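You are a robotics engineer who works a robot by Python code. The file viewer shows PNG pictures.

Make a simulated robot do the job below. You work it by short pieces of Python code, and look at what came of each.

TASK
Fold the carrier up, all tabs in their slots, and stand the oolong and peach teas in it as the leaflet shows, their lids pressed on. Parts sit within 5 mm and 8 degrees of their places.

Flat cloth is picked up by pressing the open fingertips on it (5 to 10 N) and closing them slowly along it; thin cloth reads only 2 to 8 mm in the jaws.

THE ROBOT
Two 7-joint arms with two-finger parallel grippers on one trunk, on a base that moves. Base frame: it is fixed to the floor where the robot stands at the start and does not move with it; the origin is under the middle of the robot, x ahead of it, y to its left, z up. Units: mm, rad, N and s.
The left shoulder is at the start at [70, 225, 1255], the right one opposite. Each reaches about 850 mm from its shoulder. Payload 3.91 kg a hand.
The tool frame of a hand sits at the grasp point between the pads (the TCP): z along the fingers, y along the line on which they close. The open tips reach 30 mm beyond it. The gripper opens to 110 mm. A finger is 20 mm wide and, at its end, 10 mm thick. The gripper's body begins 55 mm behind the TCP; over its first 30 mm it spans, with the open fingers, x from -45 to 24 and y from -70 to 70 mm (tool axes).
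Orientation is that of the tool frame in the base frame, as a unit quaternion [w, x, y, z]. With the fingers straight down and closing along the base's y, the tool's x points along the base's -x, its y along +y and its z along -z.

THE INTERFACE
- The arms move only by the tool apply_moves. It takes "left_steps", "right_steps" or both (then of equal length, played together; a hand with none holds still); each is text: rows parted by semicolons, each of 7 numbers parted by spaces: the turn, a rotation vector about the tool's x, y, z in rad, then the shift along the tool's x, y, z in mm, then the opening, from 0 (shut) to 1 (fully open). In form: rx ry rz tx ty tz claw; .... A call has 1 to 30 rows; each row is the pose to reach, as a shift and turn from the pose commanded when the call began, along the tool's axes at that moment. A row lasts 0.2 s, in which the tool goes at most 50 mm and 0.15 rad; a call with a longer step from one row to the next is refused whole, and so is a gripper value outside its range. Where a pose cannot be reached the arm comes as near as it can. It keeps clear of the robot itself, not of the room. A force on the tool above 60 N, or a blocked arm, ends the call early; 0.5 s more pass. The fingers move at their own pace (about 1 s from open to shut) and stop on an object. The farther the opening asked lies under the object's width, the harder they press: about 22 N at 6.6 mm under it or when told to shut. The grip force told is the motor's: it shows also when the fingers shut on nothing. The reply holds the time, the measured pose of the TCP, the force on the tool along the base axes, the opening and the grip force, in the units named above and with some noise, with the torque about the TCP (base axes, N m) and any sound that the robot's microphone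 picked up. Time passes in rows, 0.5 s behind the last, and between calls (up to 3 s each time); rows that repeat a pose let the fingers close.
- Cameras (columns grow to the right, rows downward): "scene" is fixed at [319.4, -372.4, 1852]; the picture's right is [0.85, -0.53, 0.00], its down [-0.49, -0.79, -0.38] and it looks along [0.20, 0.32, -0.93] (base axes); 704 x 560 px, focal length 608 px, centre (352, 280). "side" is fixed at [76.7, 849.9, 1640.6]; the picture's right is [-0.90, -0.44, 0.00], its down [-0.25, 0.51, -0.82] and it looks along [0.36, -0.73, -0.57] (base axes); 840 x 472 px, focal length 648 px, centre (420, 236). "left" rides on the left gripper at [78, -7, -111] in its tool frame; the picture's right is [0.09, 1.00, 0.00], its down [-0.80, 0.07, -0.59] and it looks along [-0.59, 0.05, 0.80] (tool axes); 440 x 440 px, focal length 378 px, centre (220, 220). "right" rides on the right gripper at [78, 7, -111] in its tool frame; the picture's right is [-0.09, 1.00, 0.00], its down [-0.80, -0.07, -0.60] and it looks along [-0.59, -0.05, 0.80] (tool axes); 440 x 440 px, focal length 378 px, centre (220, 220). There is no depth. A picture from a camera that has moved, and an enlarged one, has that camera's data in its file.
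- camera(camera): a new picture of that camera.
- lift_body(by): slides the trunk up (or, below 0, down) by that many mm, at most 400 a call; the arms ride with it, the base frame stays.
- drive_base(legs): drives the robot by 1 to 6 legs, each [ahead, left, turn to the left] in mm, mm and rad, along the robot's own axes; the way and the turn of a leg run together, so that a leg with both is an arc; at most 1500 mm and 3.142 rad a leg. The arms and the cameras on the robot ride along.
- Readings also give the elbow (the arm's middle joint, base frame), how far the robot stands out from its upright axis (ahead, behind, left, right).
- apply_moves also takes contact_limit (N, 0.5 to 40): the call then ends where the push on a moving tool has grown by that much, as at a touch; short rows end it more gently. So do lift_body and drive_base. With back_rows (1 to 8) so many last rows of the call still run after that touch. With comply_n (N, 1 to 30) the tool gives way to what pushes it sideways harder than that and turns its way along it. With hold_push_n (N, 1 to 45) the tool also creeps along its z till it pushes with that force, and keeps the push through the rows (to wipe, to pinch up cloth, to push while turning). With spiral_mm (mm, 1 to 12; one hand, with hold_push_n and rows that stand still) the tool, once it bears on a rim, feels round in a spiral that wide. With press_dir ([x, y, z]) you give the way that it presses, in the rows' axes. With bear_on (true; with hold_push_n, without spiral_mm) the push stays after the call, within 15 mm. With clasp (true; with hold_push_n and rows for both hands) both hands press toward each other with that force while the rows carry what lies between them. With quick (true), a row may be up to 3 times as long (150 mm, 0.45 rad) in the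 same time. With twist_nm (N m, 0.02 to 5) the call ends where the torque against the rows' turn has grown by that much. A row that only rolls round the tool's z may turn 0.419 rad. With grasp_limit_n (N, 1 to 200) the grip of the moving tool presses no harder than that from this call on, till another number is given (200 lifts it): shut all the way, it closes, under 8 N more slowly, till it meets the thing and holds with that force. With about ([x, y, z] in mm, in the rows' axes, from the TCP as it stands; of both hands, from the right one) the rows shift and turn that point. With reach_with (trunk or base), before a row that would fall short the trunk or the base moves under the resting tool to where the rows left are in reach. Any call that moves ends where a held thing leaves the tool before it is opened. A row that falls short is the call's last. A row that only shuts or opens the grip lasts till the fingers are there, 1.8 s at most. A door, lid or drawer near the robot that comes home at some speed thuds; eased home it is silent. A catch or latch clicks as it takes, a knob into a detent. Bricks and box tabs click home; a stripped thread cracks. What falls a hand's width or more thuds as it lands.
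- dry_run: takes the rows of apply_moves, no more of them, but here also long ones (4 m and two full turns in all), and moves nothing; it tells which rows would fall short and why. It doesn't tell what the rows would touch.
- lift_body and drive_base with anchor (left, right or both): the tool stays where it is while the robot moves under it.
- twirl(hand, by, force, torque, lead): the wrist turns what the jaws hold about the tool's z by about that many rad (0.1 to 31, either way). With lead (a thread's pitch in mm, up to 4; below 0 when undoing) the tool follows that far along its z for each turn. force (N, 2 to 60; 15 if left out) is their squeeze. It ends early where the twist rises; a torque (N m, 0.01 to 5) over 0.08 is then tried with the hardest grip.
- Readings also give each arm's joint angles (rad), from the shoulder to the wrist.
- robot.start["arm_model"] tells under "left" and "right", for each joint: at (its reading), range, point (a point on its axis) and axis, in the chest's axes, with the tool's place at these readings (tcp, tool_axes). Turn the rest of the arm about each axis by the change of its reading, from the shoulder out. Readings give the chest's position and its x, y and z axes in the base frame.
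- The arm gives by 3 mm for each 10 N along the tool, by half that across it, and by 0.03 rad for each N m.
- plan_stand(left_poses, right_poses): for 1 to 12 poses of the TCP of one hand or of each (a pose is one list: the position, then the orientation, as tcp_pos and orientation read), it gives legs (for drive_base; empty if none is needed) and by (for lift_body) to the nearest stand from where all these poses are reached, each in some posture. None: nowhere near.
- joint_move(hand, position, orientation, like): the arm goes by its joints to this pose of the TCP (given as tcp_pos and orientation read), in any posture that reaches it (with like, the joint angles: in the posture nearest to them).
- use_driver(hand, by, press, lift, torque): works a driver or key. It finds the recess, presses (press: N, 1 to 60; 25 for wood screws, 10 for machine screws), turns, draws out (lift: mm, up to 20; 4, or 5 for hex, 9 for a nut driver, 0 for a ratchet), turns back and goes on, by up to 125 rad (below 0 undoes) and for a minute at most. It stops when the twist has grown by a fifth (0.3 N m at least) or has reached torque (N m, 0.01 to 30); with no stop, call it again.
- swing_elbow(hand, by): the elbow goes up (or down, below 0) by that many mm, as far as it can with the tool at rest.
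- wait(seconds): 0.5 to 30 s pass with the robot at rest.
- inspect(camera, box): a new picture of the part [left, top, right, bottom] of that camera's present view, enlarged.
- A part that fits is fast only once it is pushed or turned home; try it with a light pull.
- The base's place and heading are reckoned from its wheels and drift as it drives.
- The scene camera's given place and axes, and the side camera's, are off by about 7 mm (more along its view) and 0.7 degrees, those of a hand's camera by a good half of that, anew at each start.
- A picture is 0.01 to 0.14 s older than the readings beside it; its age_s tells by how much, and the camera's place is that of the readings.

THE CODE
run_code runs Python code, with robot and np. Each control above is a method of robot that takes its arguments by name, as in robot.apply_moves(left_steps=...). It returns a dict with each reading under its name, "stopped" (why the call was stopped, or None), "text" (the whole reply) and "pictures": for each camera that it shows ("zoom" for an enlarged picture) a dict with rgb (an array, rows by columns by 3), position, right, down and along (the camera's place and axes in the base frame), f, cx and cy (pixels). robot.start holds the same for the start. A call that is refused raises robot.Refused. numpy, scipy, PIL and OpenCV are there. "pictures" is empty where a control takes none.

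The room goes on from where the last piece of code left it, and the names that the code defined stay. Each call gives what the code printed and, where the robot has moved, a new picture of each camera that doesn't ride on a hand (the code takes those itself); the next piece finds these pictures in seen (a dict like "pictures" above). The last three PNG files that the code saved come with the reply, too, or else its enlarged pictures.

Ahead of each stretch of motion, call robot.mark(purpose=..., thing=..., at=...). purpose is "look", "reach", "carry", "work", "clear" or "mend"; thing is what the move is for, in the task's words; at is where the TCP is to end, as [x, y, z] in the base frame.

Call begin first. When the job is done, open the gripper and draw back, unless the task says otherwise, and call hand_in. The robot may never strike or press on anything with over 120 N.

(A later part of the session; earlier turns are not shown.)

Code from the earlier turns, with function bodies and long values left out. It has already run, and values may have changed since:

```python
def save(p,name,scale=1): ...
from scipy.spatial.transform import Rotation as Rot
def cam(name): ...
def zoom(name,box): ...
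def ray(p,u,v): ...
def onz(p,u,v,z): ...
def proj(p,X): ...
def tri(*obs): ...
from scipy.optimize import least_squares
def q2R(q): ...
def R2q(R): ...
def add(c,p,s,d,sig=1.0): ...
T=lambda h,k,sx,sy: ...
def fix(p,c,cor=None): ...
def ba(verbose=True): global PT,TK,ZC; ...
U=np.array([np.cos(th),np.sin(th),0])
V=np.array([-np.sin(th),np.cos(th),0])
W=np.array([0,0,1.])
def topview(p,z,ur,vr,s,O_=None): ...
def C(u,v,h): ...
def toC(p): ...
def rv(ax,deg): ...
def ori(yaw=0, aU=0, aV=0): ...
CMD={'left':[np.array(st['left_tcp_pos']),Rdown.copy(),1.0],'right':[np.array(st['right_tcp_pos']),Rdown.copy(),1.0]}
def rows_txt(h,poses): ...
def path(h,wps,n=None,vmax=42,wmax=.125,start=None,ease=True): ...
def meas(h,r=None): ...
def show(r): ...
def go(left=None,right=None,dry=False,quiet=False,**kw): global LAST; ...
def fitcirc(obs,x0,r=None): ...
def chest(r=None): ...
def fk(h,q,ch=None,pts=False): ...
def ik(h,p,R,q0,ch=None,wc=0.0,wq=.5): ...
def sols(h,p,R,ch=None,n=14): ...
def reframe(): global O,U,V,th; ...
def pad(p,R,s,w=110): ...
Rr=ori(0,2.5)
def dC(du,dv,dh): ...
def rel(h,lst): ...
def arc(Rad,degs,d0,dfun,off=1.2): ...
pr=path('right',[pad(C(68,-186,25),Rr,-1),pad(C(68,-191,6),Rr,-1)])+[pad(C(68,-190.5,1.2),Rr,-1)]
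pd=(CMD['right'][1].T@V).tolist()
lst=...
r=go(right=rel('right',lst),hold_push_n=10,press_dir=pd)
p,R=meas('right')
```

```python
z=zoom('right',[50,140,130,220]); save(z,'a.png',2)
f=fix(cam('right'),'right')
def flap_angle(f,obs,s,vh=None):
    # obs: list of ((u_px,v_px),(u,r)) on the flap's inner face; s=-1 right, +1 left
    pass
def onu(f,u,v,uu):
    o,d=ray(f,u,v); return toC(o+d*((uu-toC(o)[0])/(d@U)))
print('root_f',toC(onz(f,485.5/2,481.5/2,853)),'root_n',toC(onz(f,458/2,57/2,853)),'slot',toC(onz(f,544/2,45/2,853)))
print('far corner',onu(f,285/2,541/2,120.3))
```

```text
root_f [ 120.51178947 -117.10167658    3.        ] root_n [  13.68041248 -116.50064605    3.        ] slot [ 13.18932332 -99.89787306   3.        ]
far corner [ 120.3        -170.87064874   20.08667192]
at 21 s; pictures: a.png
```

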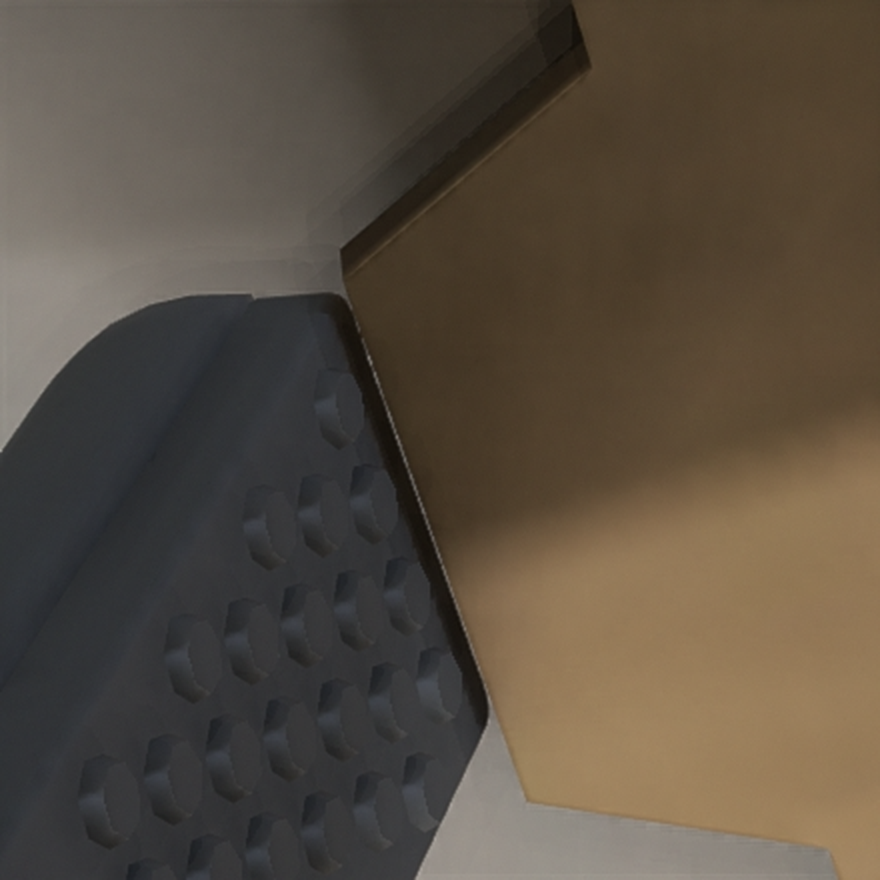

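```python
a0=np.radians(17); Rad=70
lst=[(0,Rad*(np.cos(a0)-np.cos(np.radians(a))),Rad*(np.sin(np.radians(a))-np.sin(a0))) for a in(21,27,34,42,50,58,65)]
d=V*np.cos(np.radians(38))-W*np.sin(np.radians(38))
r=go(right=rel('right',lst),hold_push_n=9,press_dir=(CMD['right'][1].T@d).tolist())
p,R=meas('right'); print('pad',toC(p+R@[0,-55,30]), r['right_ft_torque'], r['left_ft_torque'])
R4=cam('right'); save(R4,'a.png',2)
```

```text
t 22.9 stopped: None
  left tcpC [67.  94.5 33. ] err [0.3 0.4 0. ] rot [ 0.02  0.11 -0.05] F [-1.2  1.8 14.3] w 109.8 gf 0.0
  right tcpC [ 67.1 -89.3  97.2] err [0. 0. 0.] rot [-0.33 -0.23  0.01] F [-0.1 -3.2  2.8] w 109.9 gf 0.0
  | right joints allow a turn about the tool's z of: [0.349, -6.109]
pad [  67.29250015 -143.14072026   65.14258081] [-0.18, 0.01, -0.02] [0.08, 0.05, -0.07]
at 23 s; pictures: scene, side, a.png
```

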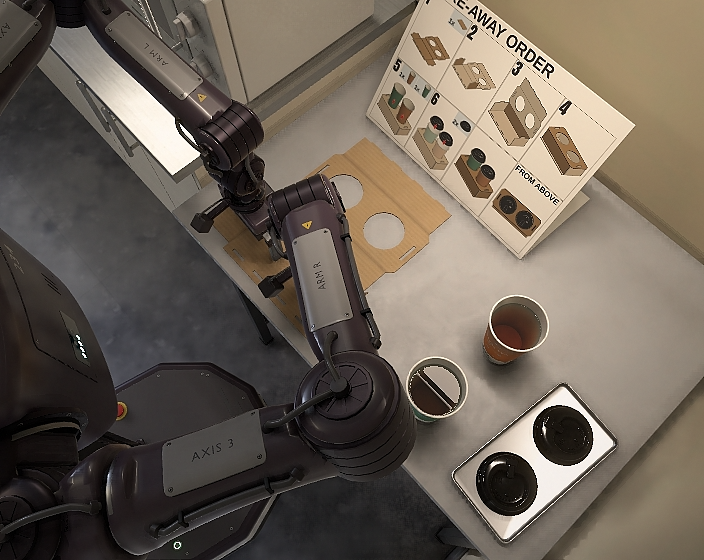

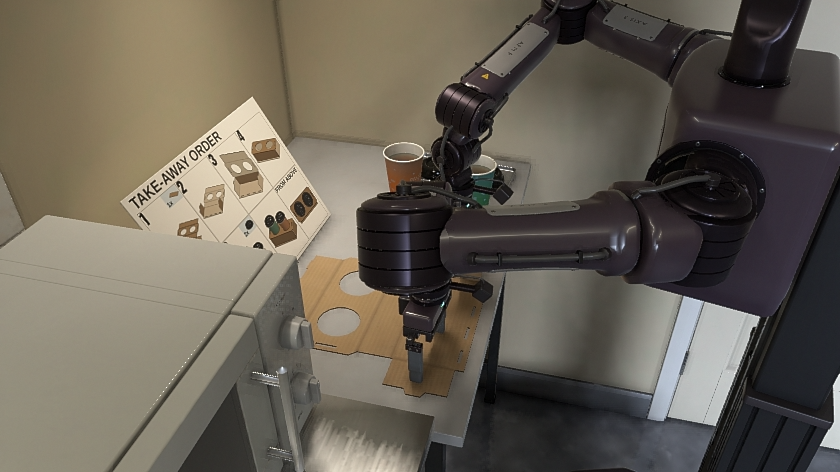

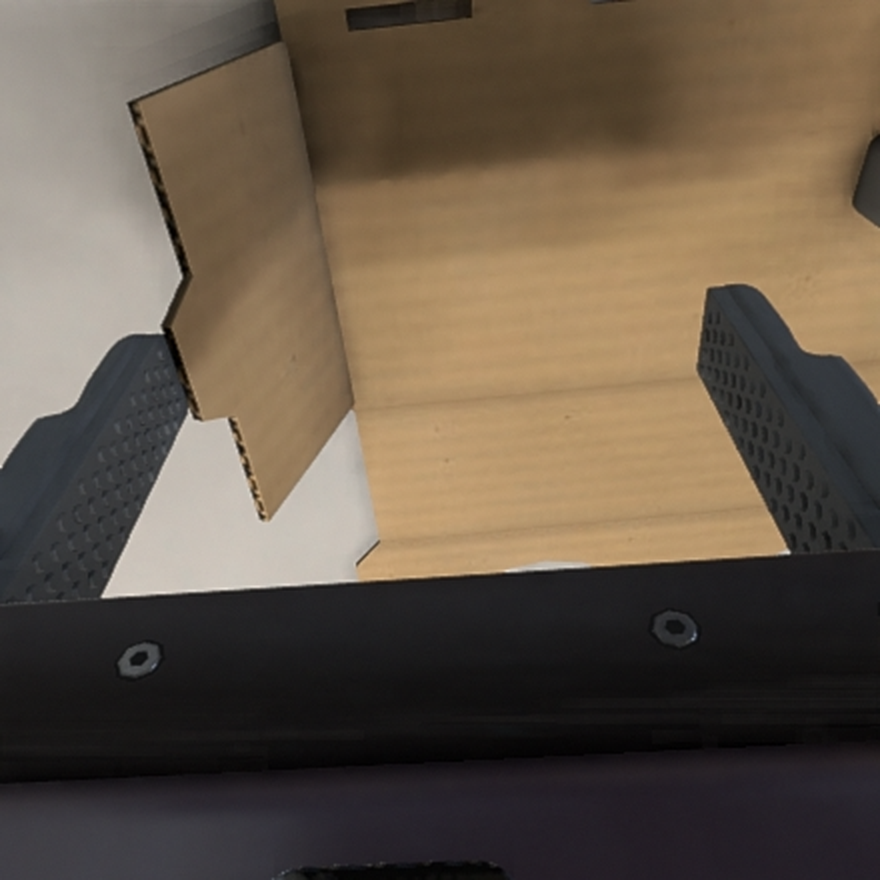

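```python
z=zoom('right',[50,140,130,220]); save(z,'a.png',2)
f=fix(R4,'right')
print('root_f',toC(onz(f,353/2,406/2,853)),'root_n',toC(onz(f,284/2,42/2,853)),'slot',toC(onz(f,347/2,30/2,853)))
print('far corner inner',onu(f,270/2,519/2,120.3),'outer',onu(f,262/2,519/2,120.3))
```

```text
root_f [ 120.6627494  -117.45263099    3.        ] root_n [  14.58713037 -117.30116204    3.        ] slot [  13.47743032 -101.8505911     3.        ]
far corner inner [ 120.3        -136.94851919   54.7468922 ] outer [ 120.3        -139.17314543   54.45179239]
at 23 s; pictures: a.png
```

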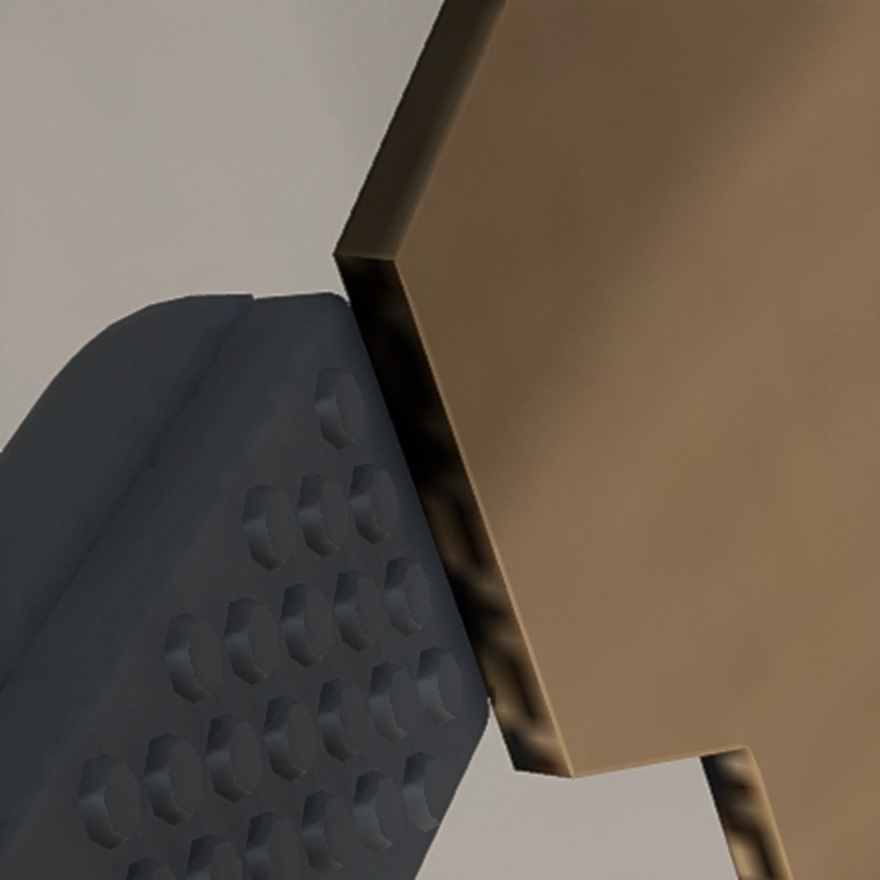

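```python
robot.mark(purpose='work',thing='right end flap, fold it up',at=C(68,-85,75).tolist())
rows=[pad(C(68,-145,70),Rr,-1),(C(68,-110,106),Rr,.75),(C(68,-135,106),Rr,.5),pad(C(68,-176,74),Rr,-1,50)]
r=go(right=rows)
R5=cam('right'); save(R5,'a.png',2)
```

```text
t 24.6 stopped: None
  left tcpC [67.1 94.5 33. ] err [0.4 0.4 0. ] rot [ 0.02  0.11 -0.05] F [-0.6  1.1 14.8] w 109.8 gf 0.1
  right tcpC [  68.7 -152.6  104.5] err [ 0.7 -0.3 -0.6] rot [-0.17  0.22 -0.09] F [-0.5  0.4 -1. ] w 49.7 gf 0.1
  | right joints allow a turn about the tool's z of: [0.349, -5.934]
at 25 s; pictures: scene, side, a.png
```

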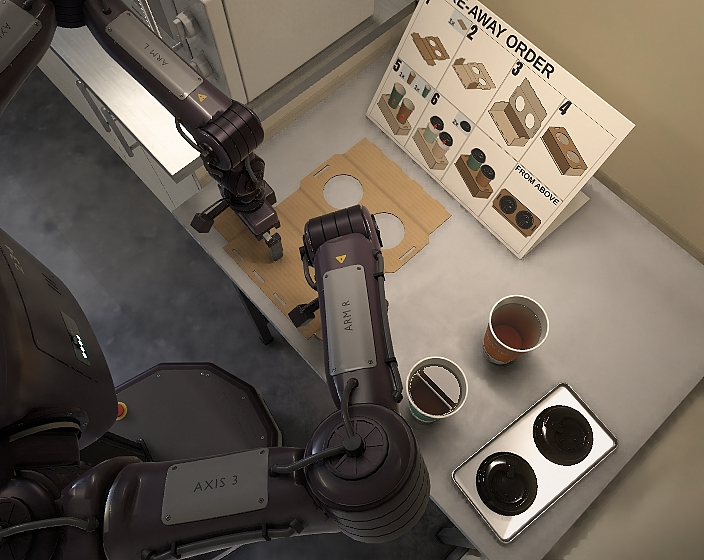

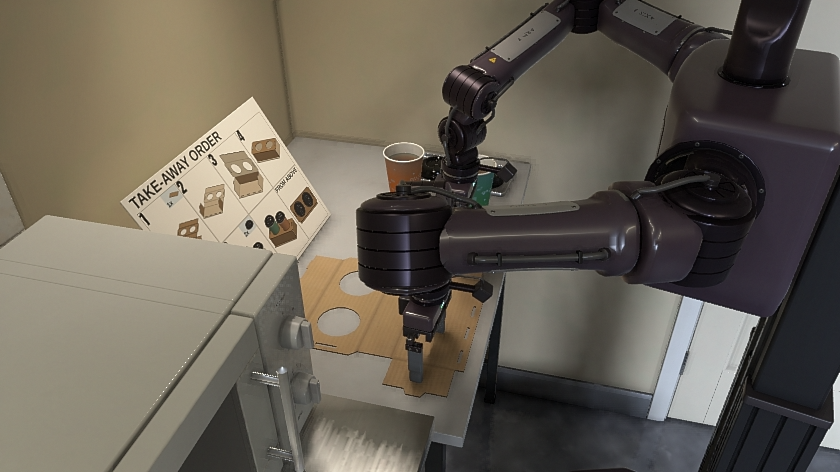

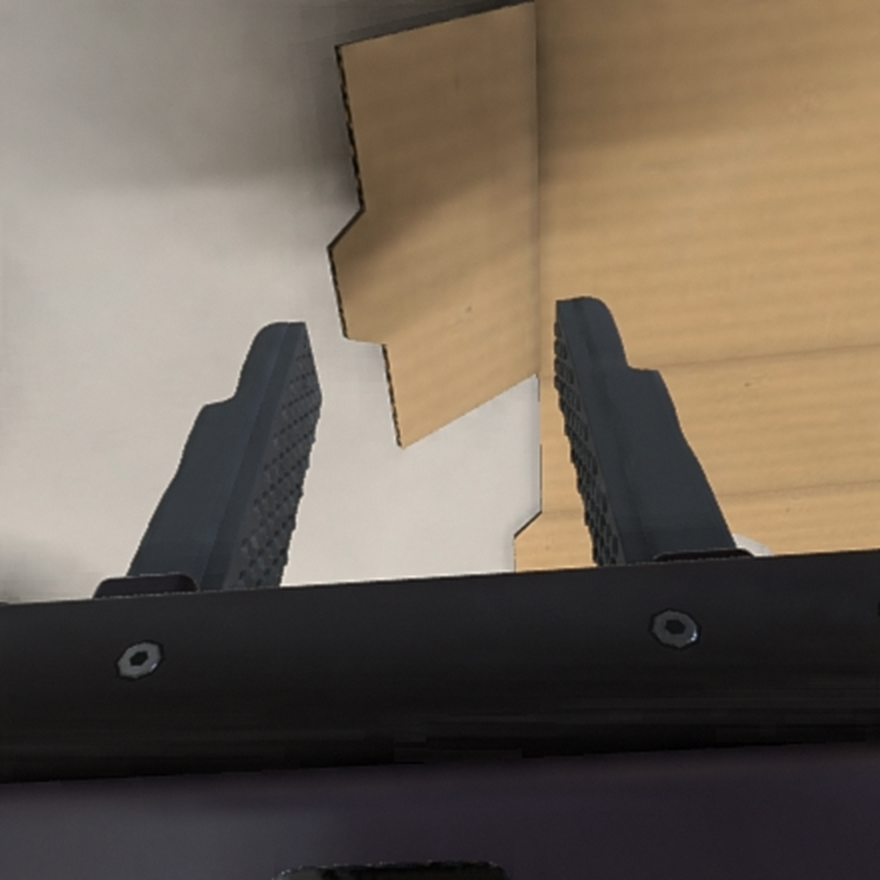

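```python
f=fix(R5,'right')
rf=toC(onz(f,536/2,374/2,853)); print('root_f',rf)
for nm,(u,v),uu in [('far',(404,447),120.5),('near',(341,46),14.5),('tab n',(332,248),55.5),('tab f',(348,337),79.3)]:
    c=onu(f,(u+.5)/2,(v+.5)/2,uu); print(nm,c.round(1),np.degrees(np.arctan2(c[2]-3,-(c[1]-rf[1]))).round(1),np.hypot(c[2]-3,c[1]-rf[1]).round(1))
```

```text
root_f [ 120.95395691 -117.81350923    3.        ]
far [ 120.5 -161.5   37. ] 37.9 55.3
near [  14.5 -162.4   34.6] 35.3 54.7
tab n [  55.5 -170.9   43.1] 37.1 66.6
tab f [  79.3 -171.    43.3] 37.2 66.7
at 25 s; pictures: none, as the robot has not moved
```

```python
HV=-118.2
def face(a,r,s=-1,hv=None):
    # point on the flap's outer face at angle a, radius r
    t=np.radians(a); hv=abs(HV) if hv is None else hv
    return s*(hv+r*np.cos(t)+1.5*np.sin(t)), 1.5+r*np.sin(t)-1.5*np.cos(t)
v117,h117=face(117,58); print(v117,h117)
wp=[(-178,50),(-178,26),(-174,23),(-168,32),(-160,42),(-150,50),(-135,53),(-118,54),(-103,54),(v117+-3,h117),(v117,h117)]
rows=[pad(C(68,v,h),Rr,-1,50) for v,h in wp]
r=go(right=rows)
R6=cam('right'); save(R6,'a.png',2); H6=meas('right')
r=go(right=[pad(C(68,v,54),Rr,-1,50) for v in(-105,-125,-140,-143)])
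R7=cam('right'); save(R7,'b.png',2)
```

```text
-93.20506080138884 53.85936415253466
t 27.2 stopped: None
  left tcpC [67.1 94.5 33. ] err [0.4 0.4 0. ] rot [ 0.02  0.11 -0.05] F [-0.8  1.6 15.6] w 109.8 gf 0.1
  right tcpC [ 67.3 -69.5  84.3] err [-0.7  0.  -0.6] rot [-0.08 -0.02 -0.1 ] F [ 0.2 -1.8 -0.1] w 50.2 gf 1.0
  | right joints allow a turn about the tool's z of: [0.349, -6.109]
t 28.3 stopped: None
  left tcpC [67.1 94.4 33. ] err [0.4 0.3 0. ] rot [ 0.02  0.11 -0.05] F [-1.4  0.8 15.2] w 109.8 gf 0.1
  right tcpC [  67.  -118.9   84.5] err [-1.   0.4 -0.6] rot [0.16 0.07 0.02] F [-1.2 -0.6 -0.3] w 49.7 gf 0.1
  | right joints allow a turn about the tool's z of: [0.349, -5.934]
at 28 s; pictures: scene, side, a.png, b.png
```

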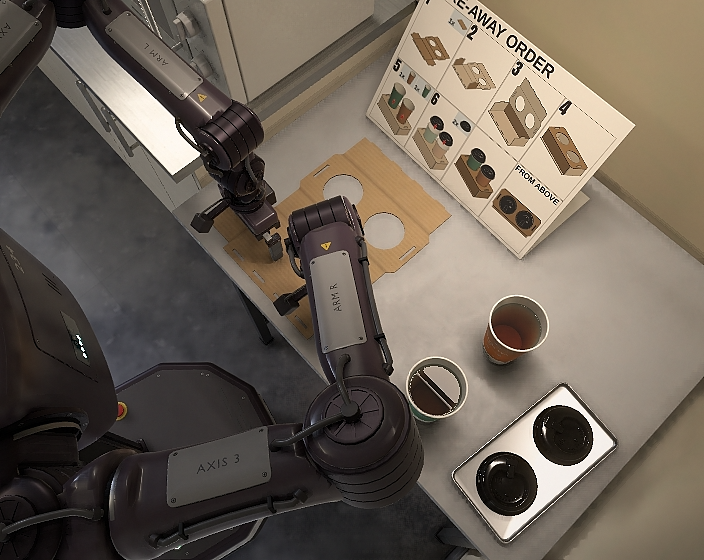

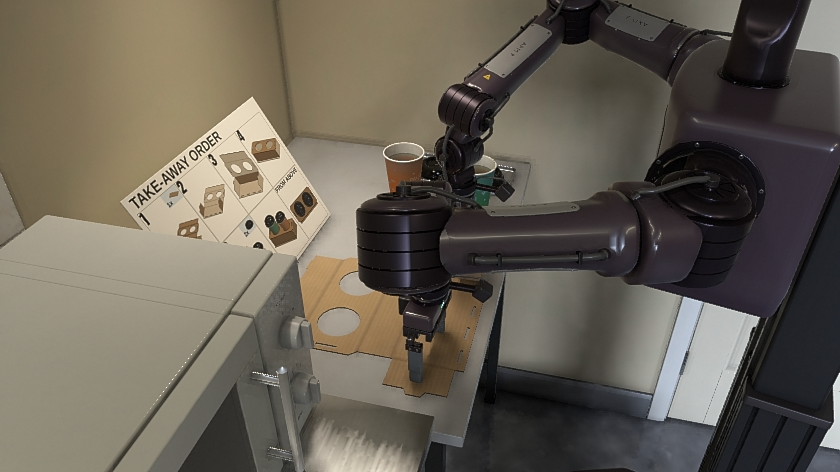

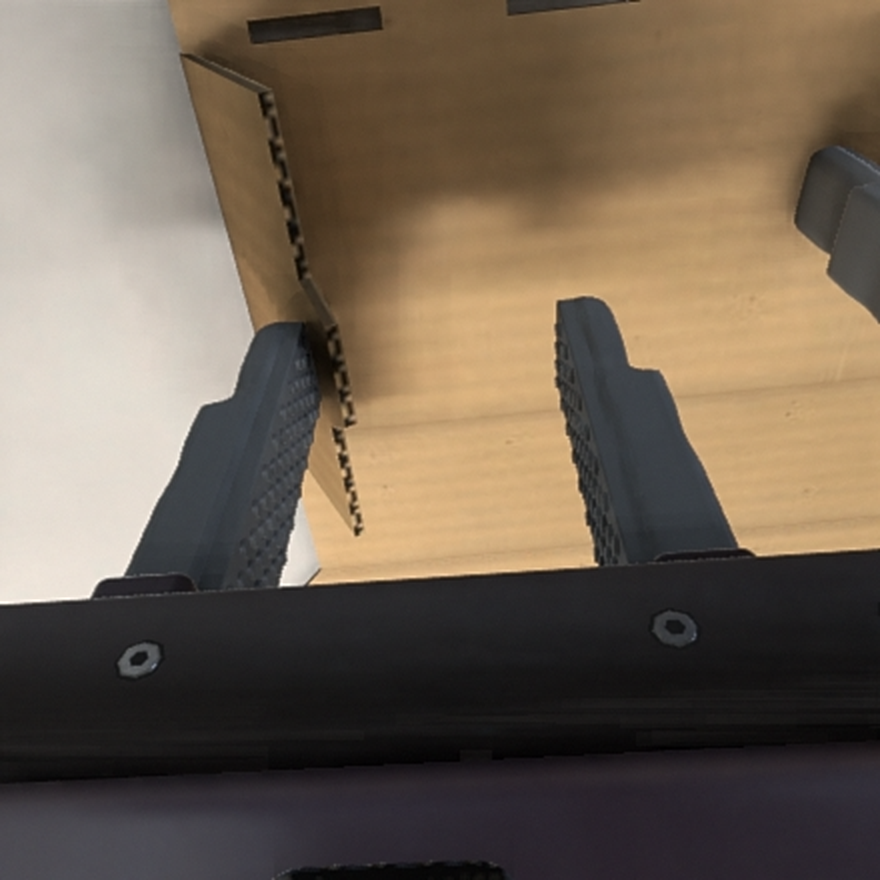

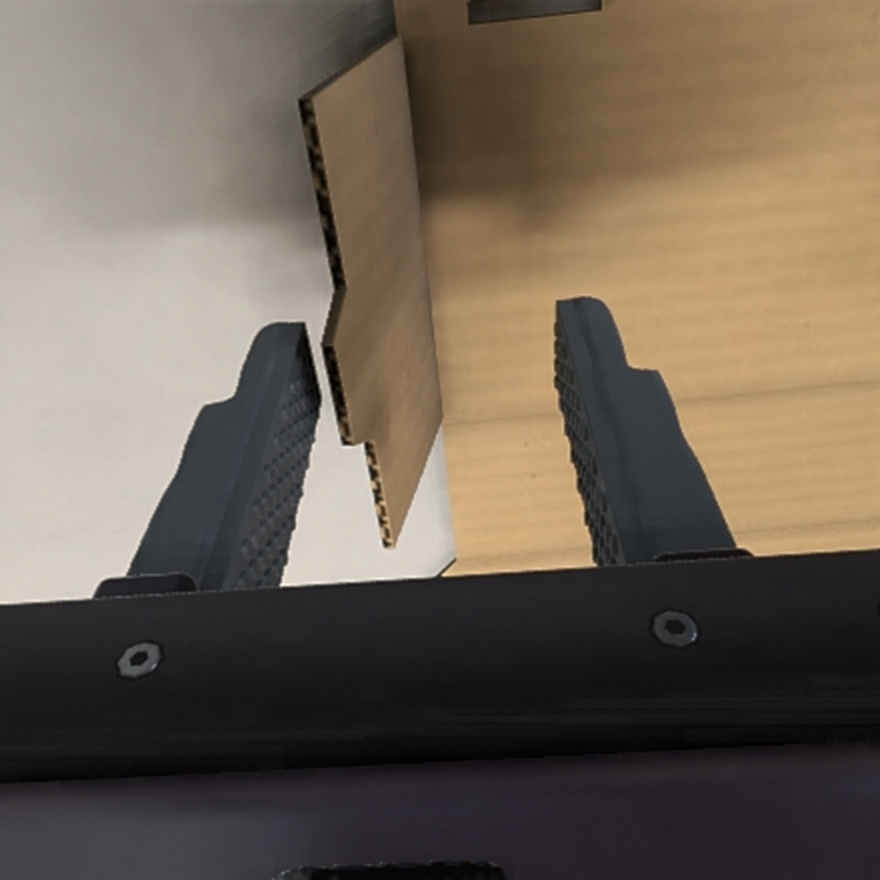

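```python
TH=3.0
def Cn(x): 
    x=np.array(x,float); return C(*x)
def flap_pt(s,u,L,side,a,hv=118.,hh=1.5):
    # L: flat |v|; side 1 = inner (top when flat), 0 = outer
    dv=L-hv; dz=side*TH-hh; t=np.radians(a)
    return np.array([u,s*(hv+dv*np.cos(t)-dz*np.sin(t)),hh+dv*np.sin(t)+dz*np.cos(t)])
FP=dict(n=(14.7,176.1),f=(120.8,176.1),tn=(55.8,187),tf=(79.6,187),rn=(49.9,176.1),rf=(85.8,176.1))
def base_pt(k,s):
    d=dict(s1_fo=(14.3,102),s1_no=(10,102),s1_fi=(14.3,72),s1_ni=(10,72),s2_fo=(14.3,44),s2_no=(10,44),s2_fi=(14.3,14),s2_ni=(10,14),top_n=(183.5,118),top_n2=(195.6,129),corner=(0,118))[k]
    return np.array([d[0],s*d[1],TH])
def fit_flaps(sets,s,free=False,hv=118.,hh=1.5,a0=None):
    n=len(sets)
    def res(x):
        r=[]; HVv,HH=(x[-2],x[-1]) if free else (hv,hh)
        for i,(f,sc,d) in enumerate(sets):
            a=x[7*i]; dt=x[7*i+1:7*i+4]; dr=Rot.from_rotvec(x[7*i+4:7*i+7])
            for k,(u,v) in d.items():
                if k[:-2] in FP and k[-2]=='_': X=flap_pt(s,*FP[k[:-2]],k[-1]=='i',a,HVv,HH)
                elif k in('root_n','root_f'):
                    X=np.array([14.7 if k=='root_n' else 120.8,s*(HVv-(TH-HH)*np.tan(np.radians(a)/2)),TH])
                else: X=base_pt(k,s)
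                c=np.array([68,s*118,30]); X=c+dr.apply(X-c)+dt
                r.extend(proj(f,Cn(X))*sc-[u+.5,v+.5])
            r.extend(dt/1.5); r.extend(x[7*i+4:7*i+7]/np.array([.004,.004,.008]))
        return np.array(r)
    x0=np.r_[np.concatenate([[a0[i] if a0 else 80,0,0,0,0,0,0] for i in range(n)]),[hv,hh] if free else []]
    so=least_squares(res,x0,x_scale='jac'); sd=np.sqrt(np.diag(np.linalg.inv(so.jac.T@so.jac)))
    for i in range(n): print('angle %.2f +- %.2f'%(so.x[7*i],sd[7*i]),'shift',so.x[7*i+1:7*i+4].round(1),np.degrees(so.x[7*i+4:7*i+7]).round(2))
    print('rms',np.sqrt(np.mean(so.fun**2)).round(2),so.x[-2:] if free else ''); return so.x
sets=[(fix(R4,'right'),2,dict(root_f=(353,406),root_n=(284,42),s1_fo=(347,30),s1_fi=(472,17),top_n=(380,541),top_n2=(357,566),f_i=(270,519),f_o=(262,519),n_i=(140,100),n_o=(128,102),tn_i=(174,329),tn_o=(163,328),tf_i=(205,421),tf_o=(195,420))),
(fix(R5,'right'),2,dict(root_f=(536,374),top_n=(541,513),top_n2=(514,538),f_i=(404,447),n_i=(341,46),tn_i=(332,248),tf_i=(348,337))),
(fix(R6,'right'),2,dict(s1_fo=(251,44),s1_no=(247,22),s1_ni=(380,7),s1_fi=(383,29),s2_fo=(508,15),n_o=(259,93),n_i=(272,92),tn_o=(326,327),tn_i=(339,326),tf_o=(343,426),tf_i=(356,425),f_o=(355,535),f_i=(364,534),top_n=(320,569))),
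(fix(R7,'right'),2,dict(s1_fo=(469,23),s1_fi=(602,9),root_n=(398,35),root_f=(442,415),n_o=(299,99),n_i=(312,98),tn_o=(322,346),tn_i=(335,345),tf_o=(342,445),tf_i=(355,445),f_o=(386,548),f_i=(396,547),top_n=(456,560)))]
x=fit_flaps(sets,-1,True); x=fit_flaps(sets,-1)
```

```text
angle 69.81 +- 0.31 shift [-0.3  0.5 -0.5] [0.01 0.21 0.22]
angle 37.79 +- 0.47 shift [-0.5  1.2 -0.7] [ 0.03 -0.21  0.06]
angle 117.97 +- 0.33 shift [-0.   1.9  0.1] [-0.03  0.46 -0.12]
angle 75.22 +- 0.28 shift [-1.1  1.7  1. ] [0.03 0.32 0.17]
rms 1.12 [118.55732024   1.87284909]
angle 69.42 +- 0.27 shift [-0.3  0.3 -0.6] [0.01 0.21 0.23]
angle 37.72 +- 0.46 shift [-0.5  0.9 -1. ] [ 0.02 -0.29  0.11]
angle 116.91 +- 0.25 shift [-0.   1.8 -0.3] [-0.01  0.39 -0.11]
angle 74.86 +- 0.27 shift [-1.1  1.4  1. ] [0.07 0.32 0.15]
rms 1.23
at 28 s; pictures: none, as the robot has not moved
```

```python
wp=[(-122,54),(-104,55),face(120,58),face(129,58),face(135,58)]
r=go(right=[pad(C(68.5,v,h),Rr,-1,30) for v,h in wp])
R8=cam('right'); save(R8,'a.png',2)
r=go(right=[pad(C(68.5,v,h),Rr,-1,30) for v,h in[(-92,54),(-112,55),(-128,55),(-132,55)]])
R9=cam('right'); save(R9,'b.png',2)
```

```text
t 29.6 stopped: None
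  left tcpC [67.1 94.4 33. ] err [0.4 0.3 0. ] rot [ 0.02  0.11 -0.05] F [-0.8  1.4 15.2] w 109.8 gf 0.0
  right tcpC [ 68.4 -64.1  74.1] err [-0.1  0.4 -0.1] rot [-0.2  -0.01 -0.1 ] F [-0.7 -2.6  0.7] w 30.1 gf 1.4
  | right joints allow a turn about the tool's z of: [0.349, -6.109]
t 30.8 stopped: None
  left tcpC [67.1 94.4 33. ] err [0.4 0.3 0. ] rot [ 0.02  0.11 -0.05] F [-0.8  0.3 14. ] w 109.8 gf 0.2
  right tcpC [  67.8 -117.5   83.9] err [-0.7  0.9 -1.7] rot [ 0.03 -0.03 -0.1 ] F [-0.2 -0.3 -0.3] w 29.7 gf 0.0
  | right joints allow a turn about the tool's z of: [0.349, -5.934]
at 31 s; pictures: scene, side, a.png, b.png
```

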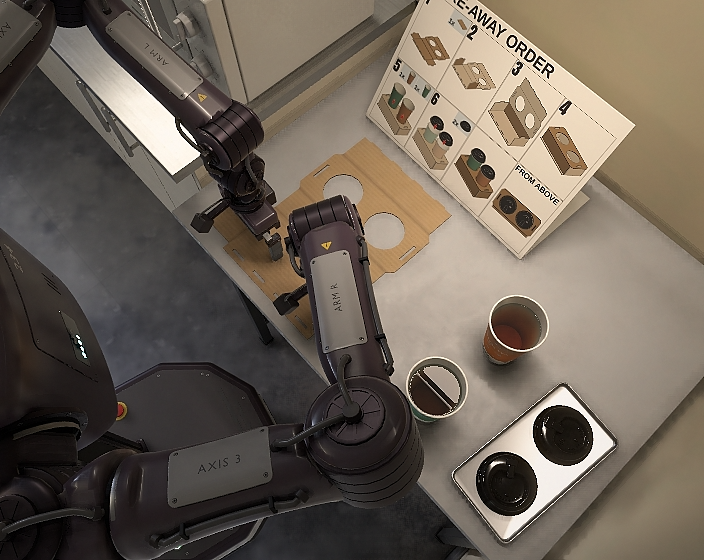

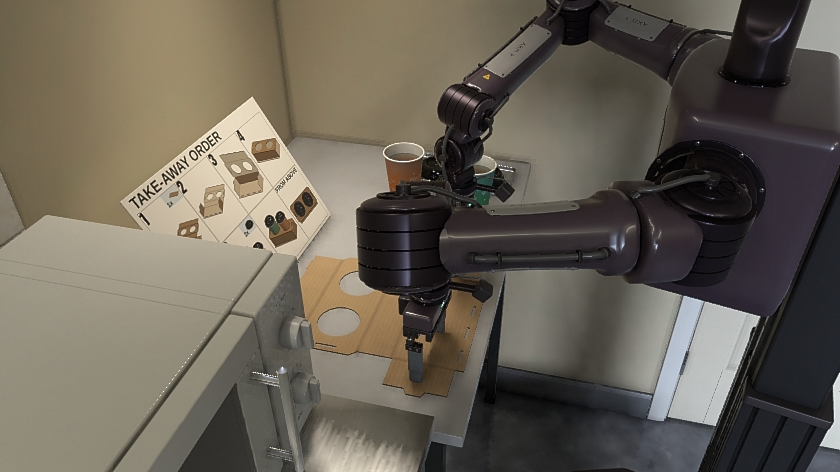

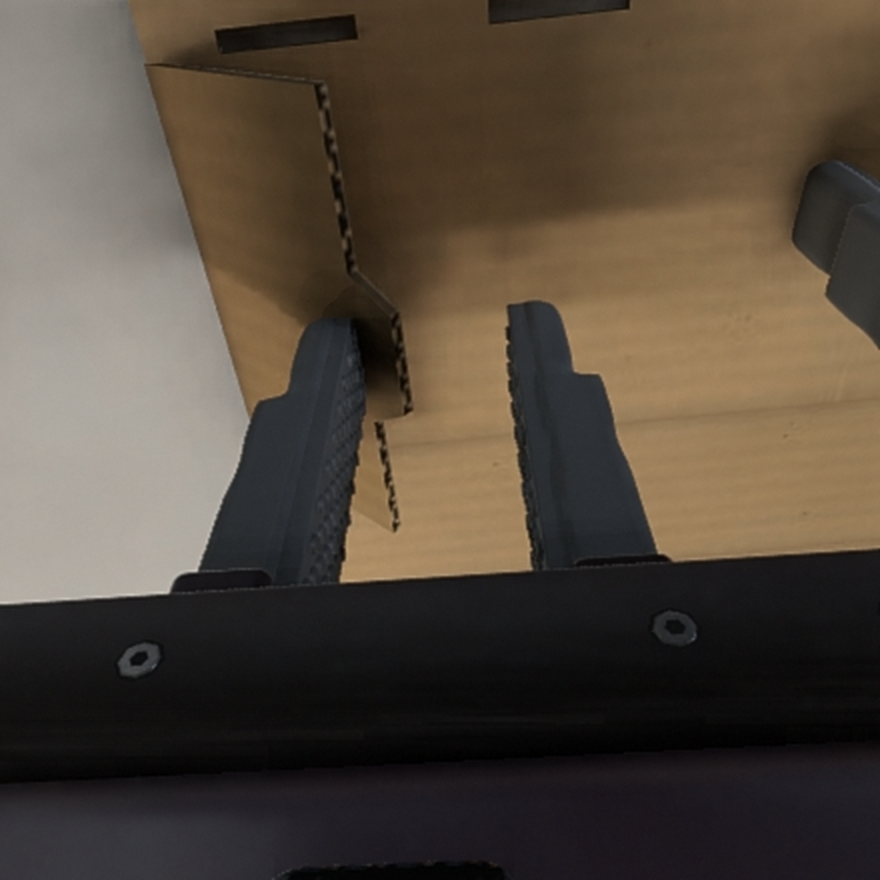

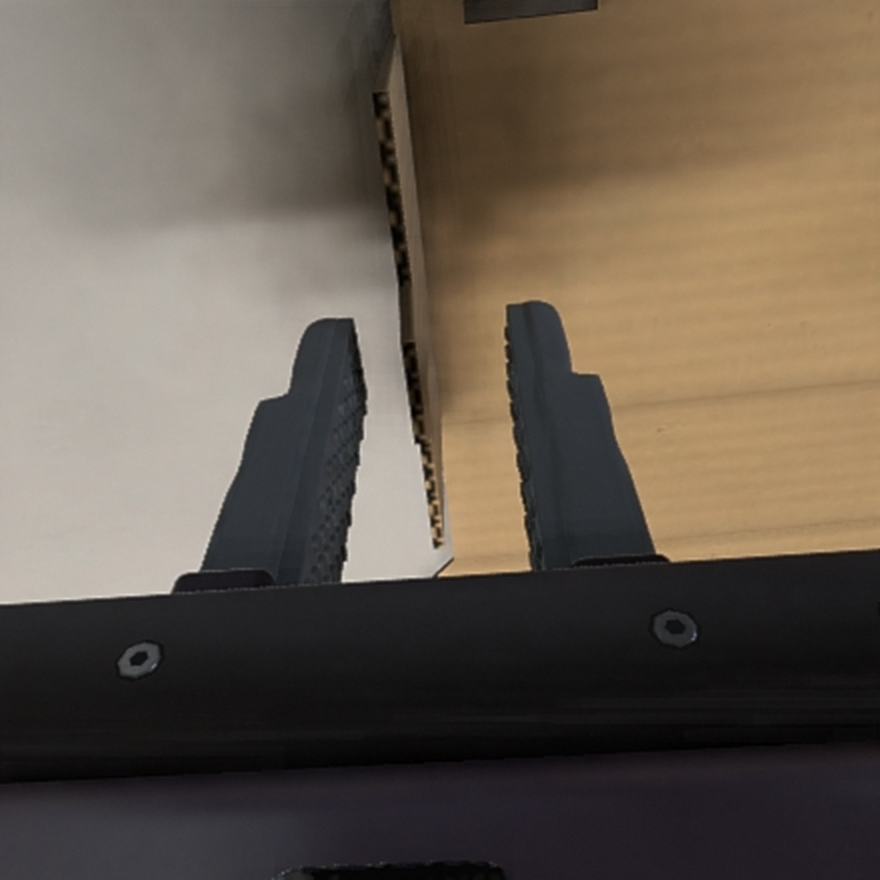

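```python
sets+=[(fix(R8,'right'),2,dict(s1_fo=(220,53),s1_no=(215,31),s1_ni=(355,15),s1_fi=(358,38),s2_fo=(490,23),s2_fi=(630,8),n_o=(314,84),n_i=(326,83),tn_o=(390,315),tn_i=(400,313),tf_o=(404,414),tf_i=(413,412),f_o=(393,532),f_i=(400,530))),
(fix(R9,'right'),2,dict(s1_fo=(465,23),s1_fi=(598,9),root_n=(396,35),root_f=(442,415),n_o=(373,93),n_i=(386,92),tn_o=(401,342),tn_i=(415,341),tf_o=(413,443),tf_i=(426,443),f_o=(433,547),f_i=(443,546),top_n=(453,559)))]
x=fit_flaps(sets,-1,True); x=fit_flaps(sets,-1)
z=zoom('right',[165,0,310,145]); save(z,'a.png',2); ZA=z
z=zoom('right',[150,155,290,295]); save(z,'b.png',2); ZB=z
```

```text
angle 69.86 +- 0.29 shift [-0.2  0.5 -0.8] [0.01 0.16 0.23]
angle 37.84 +- 0.46 shift [-0.5  1.2 -0.9] [ 0.03 -0.25  0.05]
angle 117.88 +- 0.30 shift [-0.   1.8 -0.2] [-0.01  0.4  -0.12]
angle 75.23 +- 0.28 shift [-1.1  1.7  0.8] [0.04 0.27 0.16]
angle 135.87 +- 0.31 shift [-0.1  1.4  0.5] [-0.12  0.27 -0.08]
angle 88.45 +- 0.27 shift [-0.8  0.9 -1.3] [-0.01  0.33  0.03]
rms 1.13 [118.37112992   1.99900924]
angle 69.42 +- 0.27 shift [-0.3  0.3 -0.6] [0.01 0.21 0.23]
angle 37.72 +- 0.46 shift [-0.5  0.9 -1. ] [ 0.02 -0.29  0.11]
angle 116.91 +- 0.25 shift [-0.   1.8 -0.3] [-0.01  0.39 -0.11]
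angle 74.86 +- 0.27 shift [-1.1  1.4  1. ] [0.07 0.32 0.15]
angle 134.74 +- 0.23 shift [-0.1  1.3  0.2] [-0.05  0.23 -0.07]
angle 88.03 +- 0.26 shift [-0.9  0.5 -1. ] [0.03 0.37 0.02]
rms 1.21
at 31 s; pictures: a.png, b.png
```

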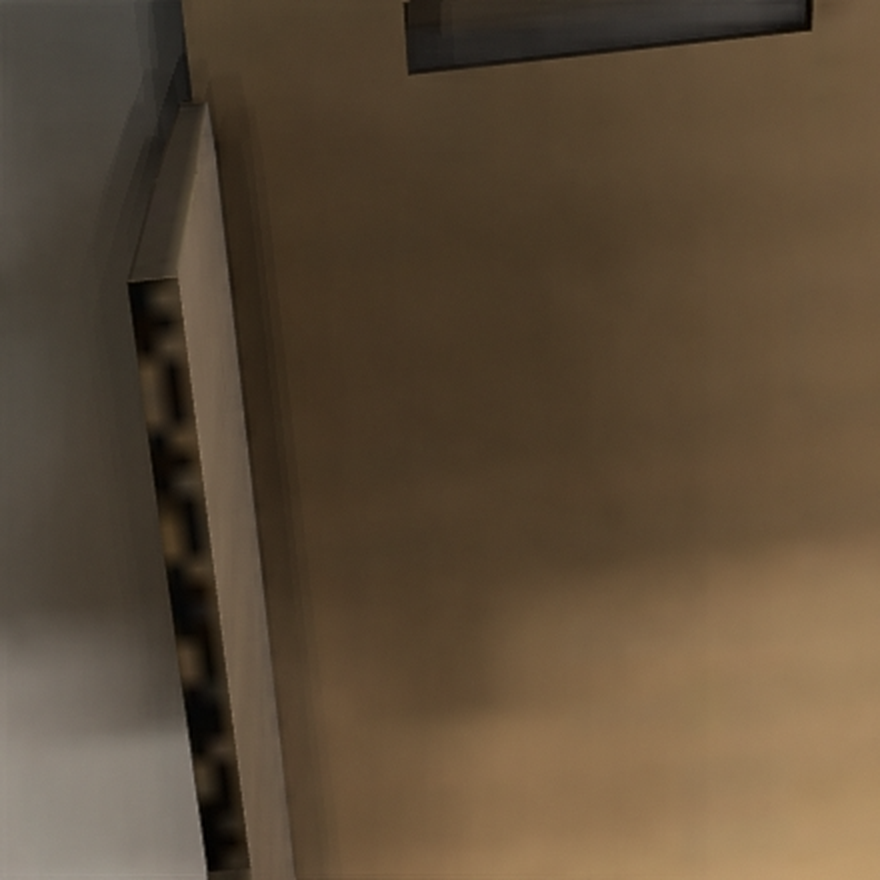

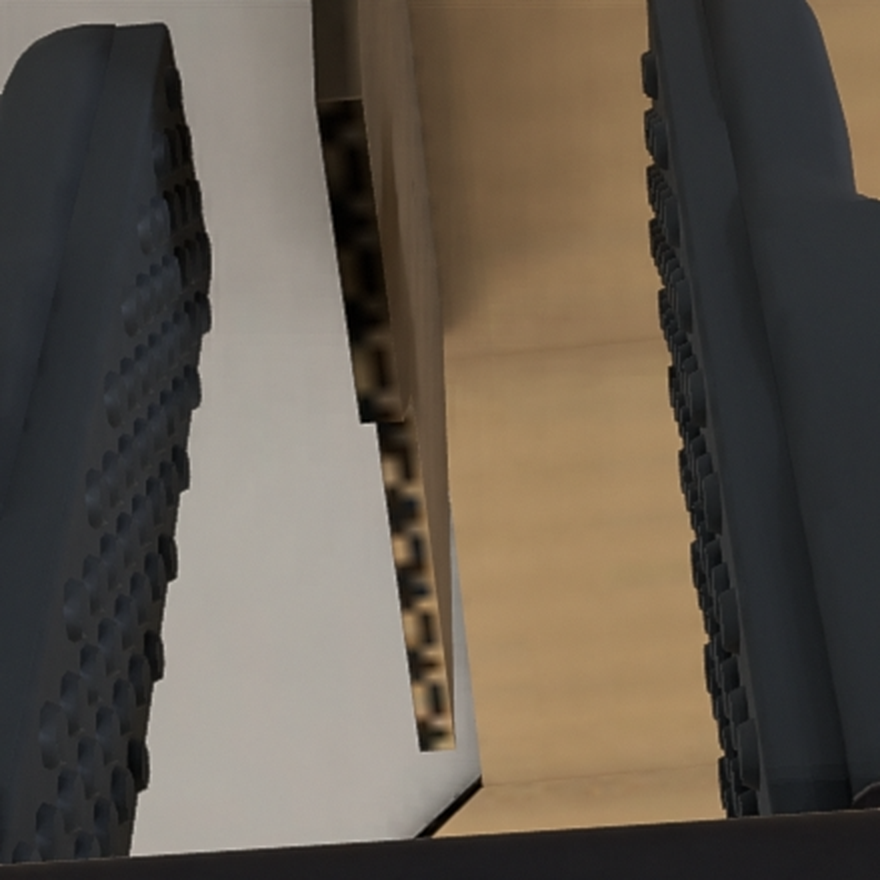

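```python
wp=[(-122,54),(-104,55),face(120,58),face(131,58),face(137.7,58)]
r=go(right=[pad(C(68.5,v,h),Rr,-1,30) for v,h in wp])
R10=cam('right'); save(R10,'a.png',2)
r=go(right=[pad(C(68.5,v,h),Rr,-1,30) for v,h in[(-92,54),(-112,55),(-128,55),(-132,55)]])
R11=cam('right'); save(R11,'b.png',2)
```

```text
t 32.2 stopped: None
  left tcpC [67.1 94.4 33. ] err [0.4 0.3 0. ] rot [ 0.02  0.11 -0.05] F [-1.2  1.  14.6] w 109.8 gf 0.1
  right tcpC [ 68.1 -62.1  71.5] err [-0.4  0.5 -0.8] rot [-0.07  0.09  0.02] F [ 0.2 -1.9  1.4] w 30.1 gf 0.6
  | right joints allow a turn about the tool's z of: [0.349, -6.109]
t 33.3 stopped: None
  left tcpC [67.1 94.4 33. ] err [0.4 0.3 0. ] rot [ 0.02  0.11 -0.05] F [-2.5  1.  14.1] w 109.8 gf 0.1
  right tcpC [  69.8 -116.5   85. ] err [ 1.3  1.8 -0.6] rot [ 0.15 -0.05  0.01] F [ 0.3 -0.1  0.4] w 29.5 gf 0.1
  | right joints allow a turn about the tool's z of: [0.349, -5.934]
at 33 s; pictures: scene, side, a.png, b.png
```

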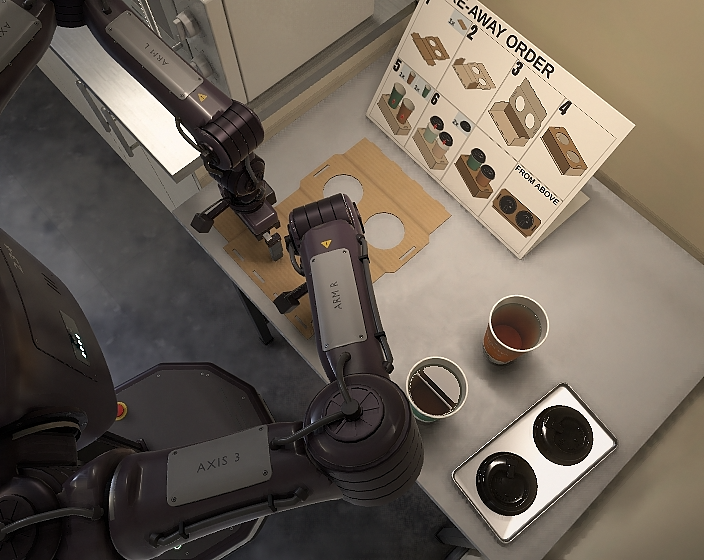

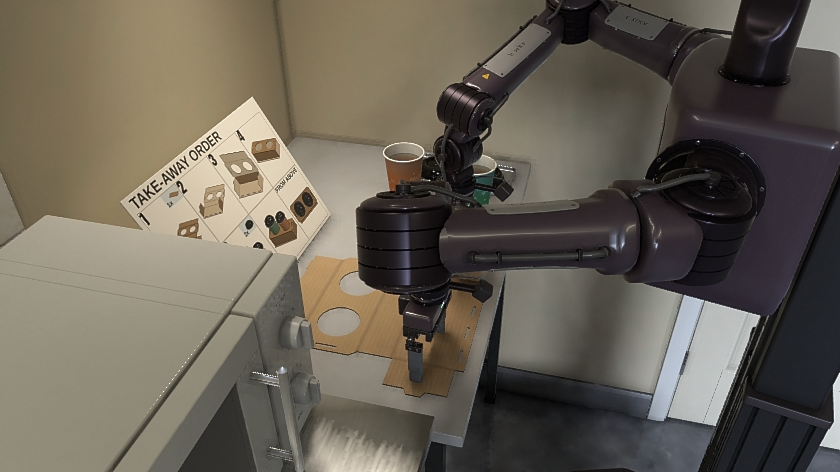

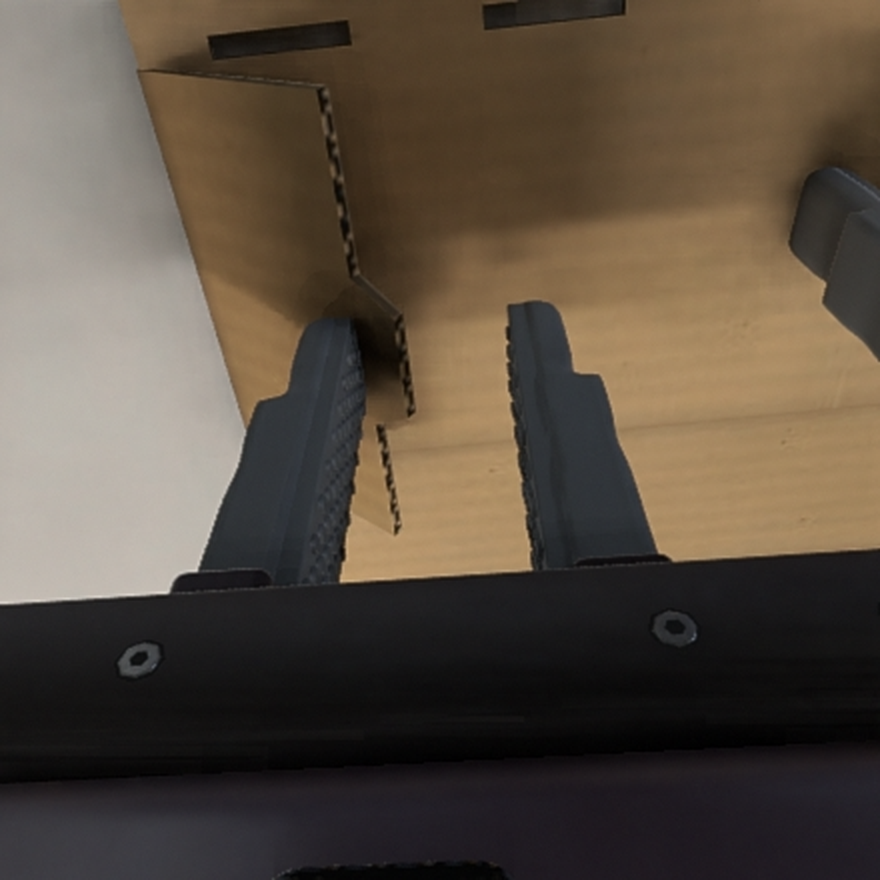

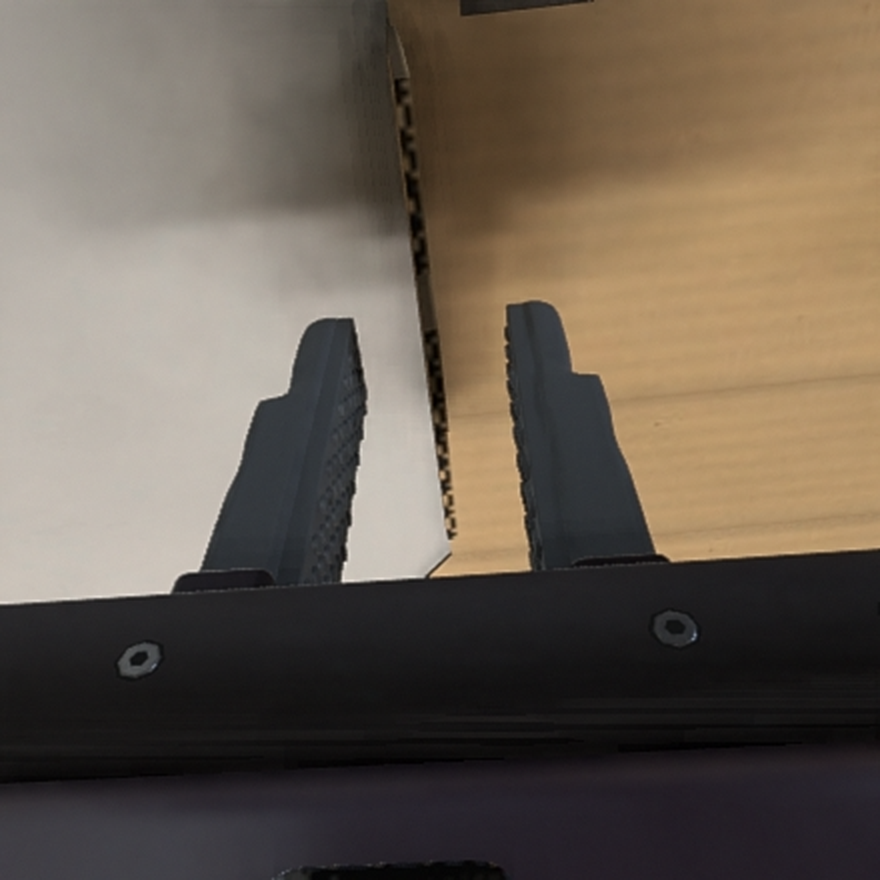

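```python
sets2=[(fix(R10,'right'),2,dict(s1_fo=(212,59),s1_no=(207,36),s1_ni=(349,20),s1_fi=(352,44),s2_fo=(484,29),s2_fi=(626,13),n_o=(317,89),n_i=(328,88),tn_o=(394,318),tn_i=(404,316),tf_o=(407,418),tf_i=(416,416),f_o=(395,535),f_i=(401,533))),
(fix(R11,'right'),2,dict(s1_fo=(461,15),s1_fi=(594,1),n_o=(395,78),n_i=(409,77),tn_o=(423,331),tn_i=(437,330),tf_o=(435,432),tf_i=(448,432),f_o=(447,539),f_i=(457,538),top_n=(450,553)))]
x=fit_flaps(sets2,-1)
z=zoom('right',[165,0,310,145]); save(z,'a.png',2); ZA=z
z=zoom('right',[150,155,290,295]); save(z,'b.png',2); ZB=z
```

```text
angle 137.14 +- 0.23 shift [-0.9  1.4  0.3] [-0.16  0.39 -0.02]
angle 92.24 +- 0.28 shift [0.2 0.1 0. ] [-0.01  0.39 -0.18]
rms 1.11
at 33 s; pictures: a.png, b.png
```

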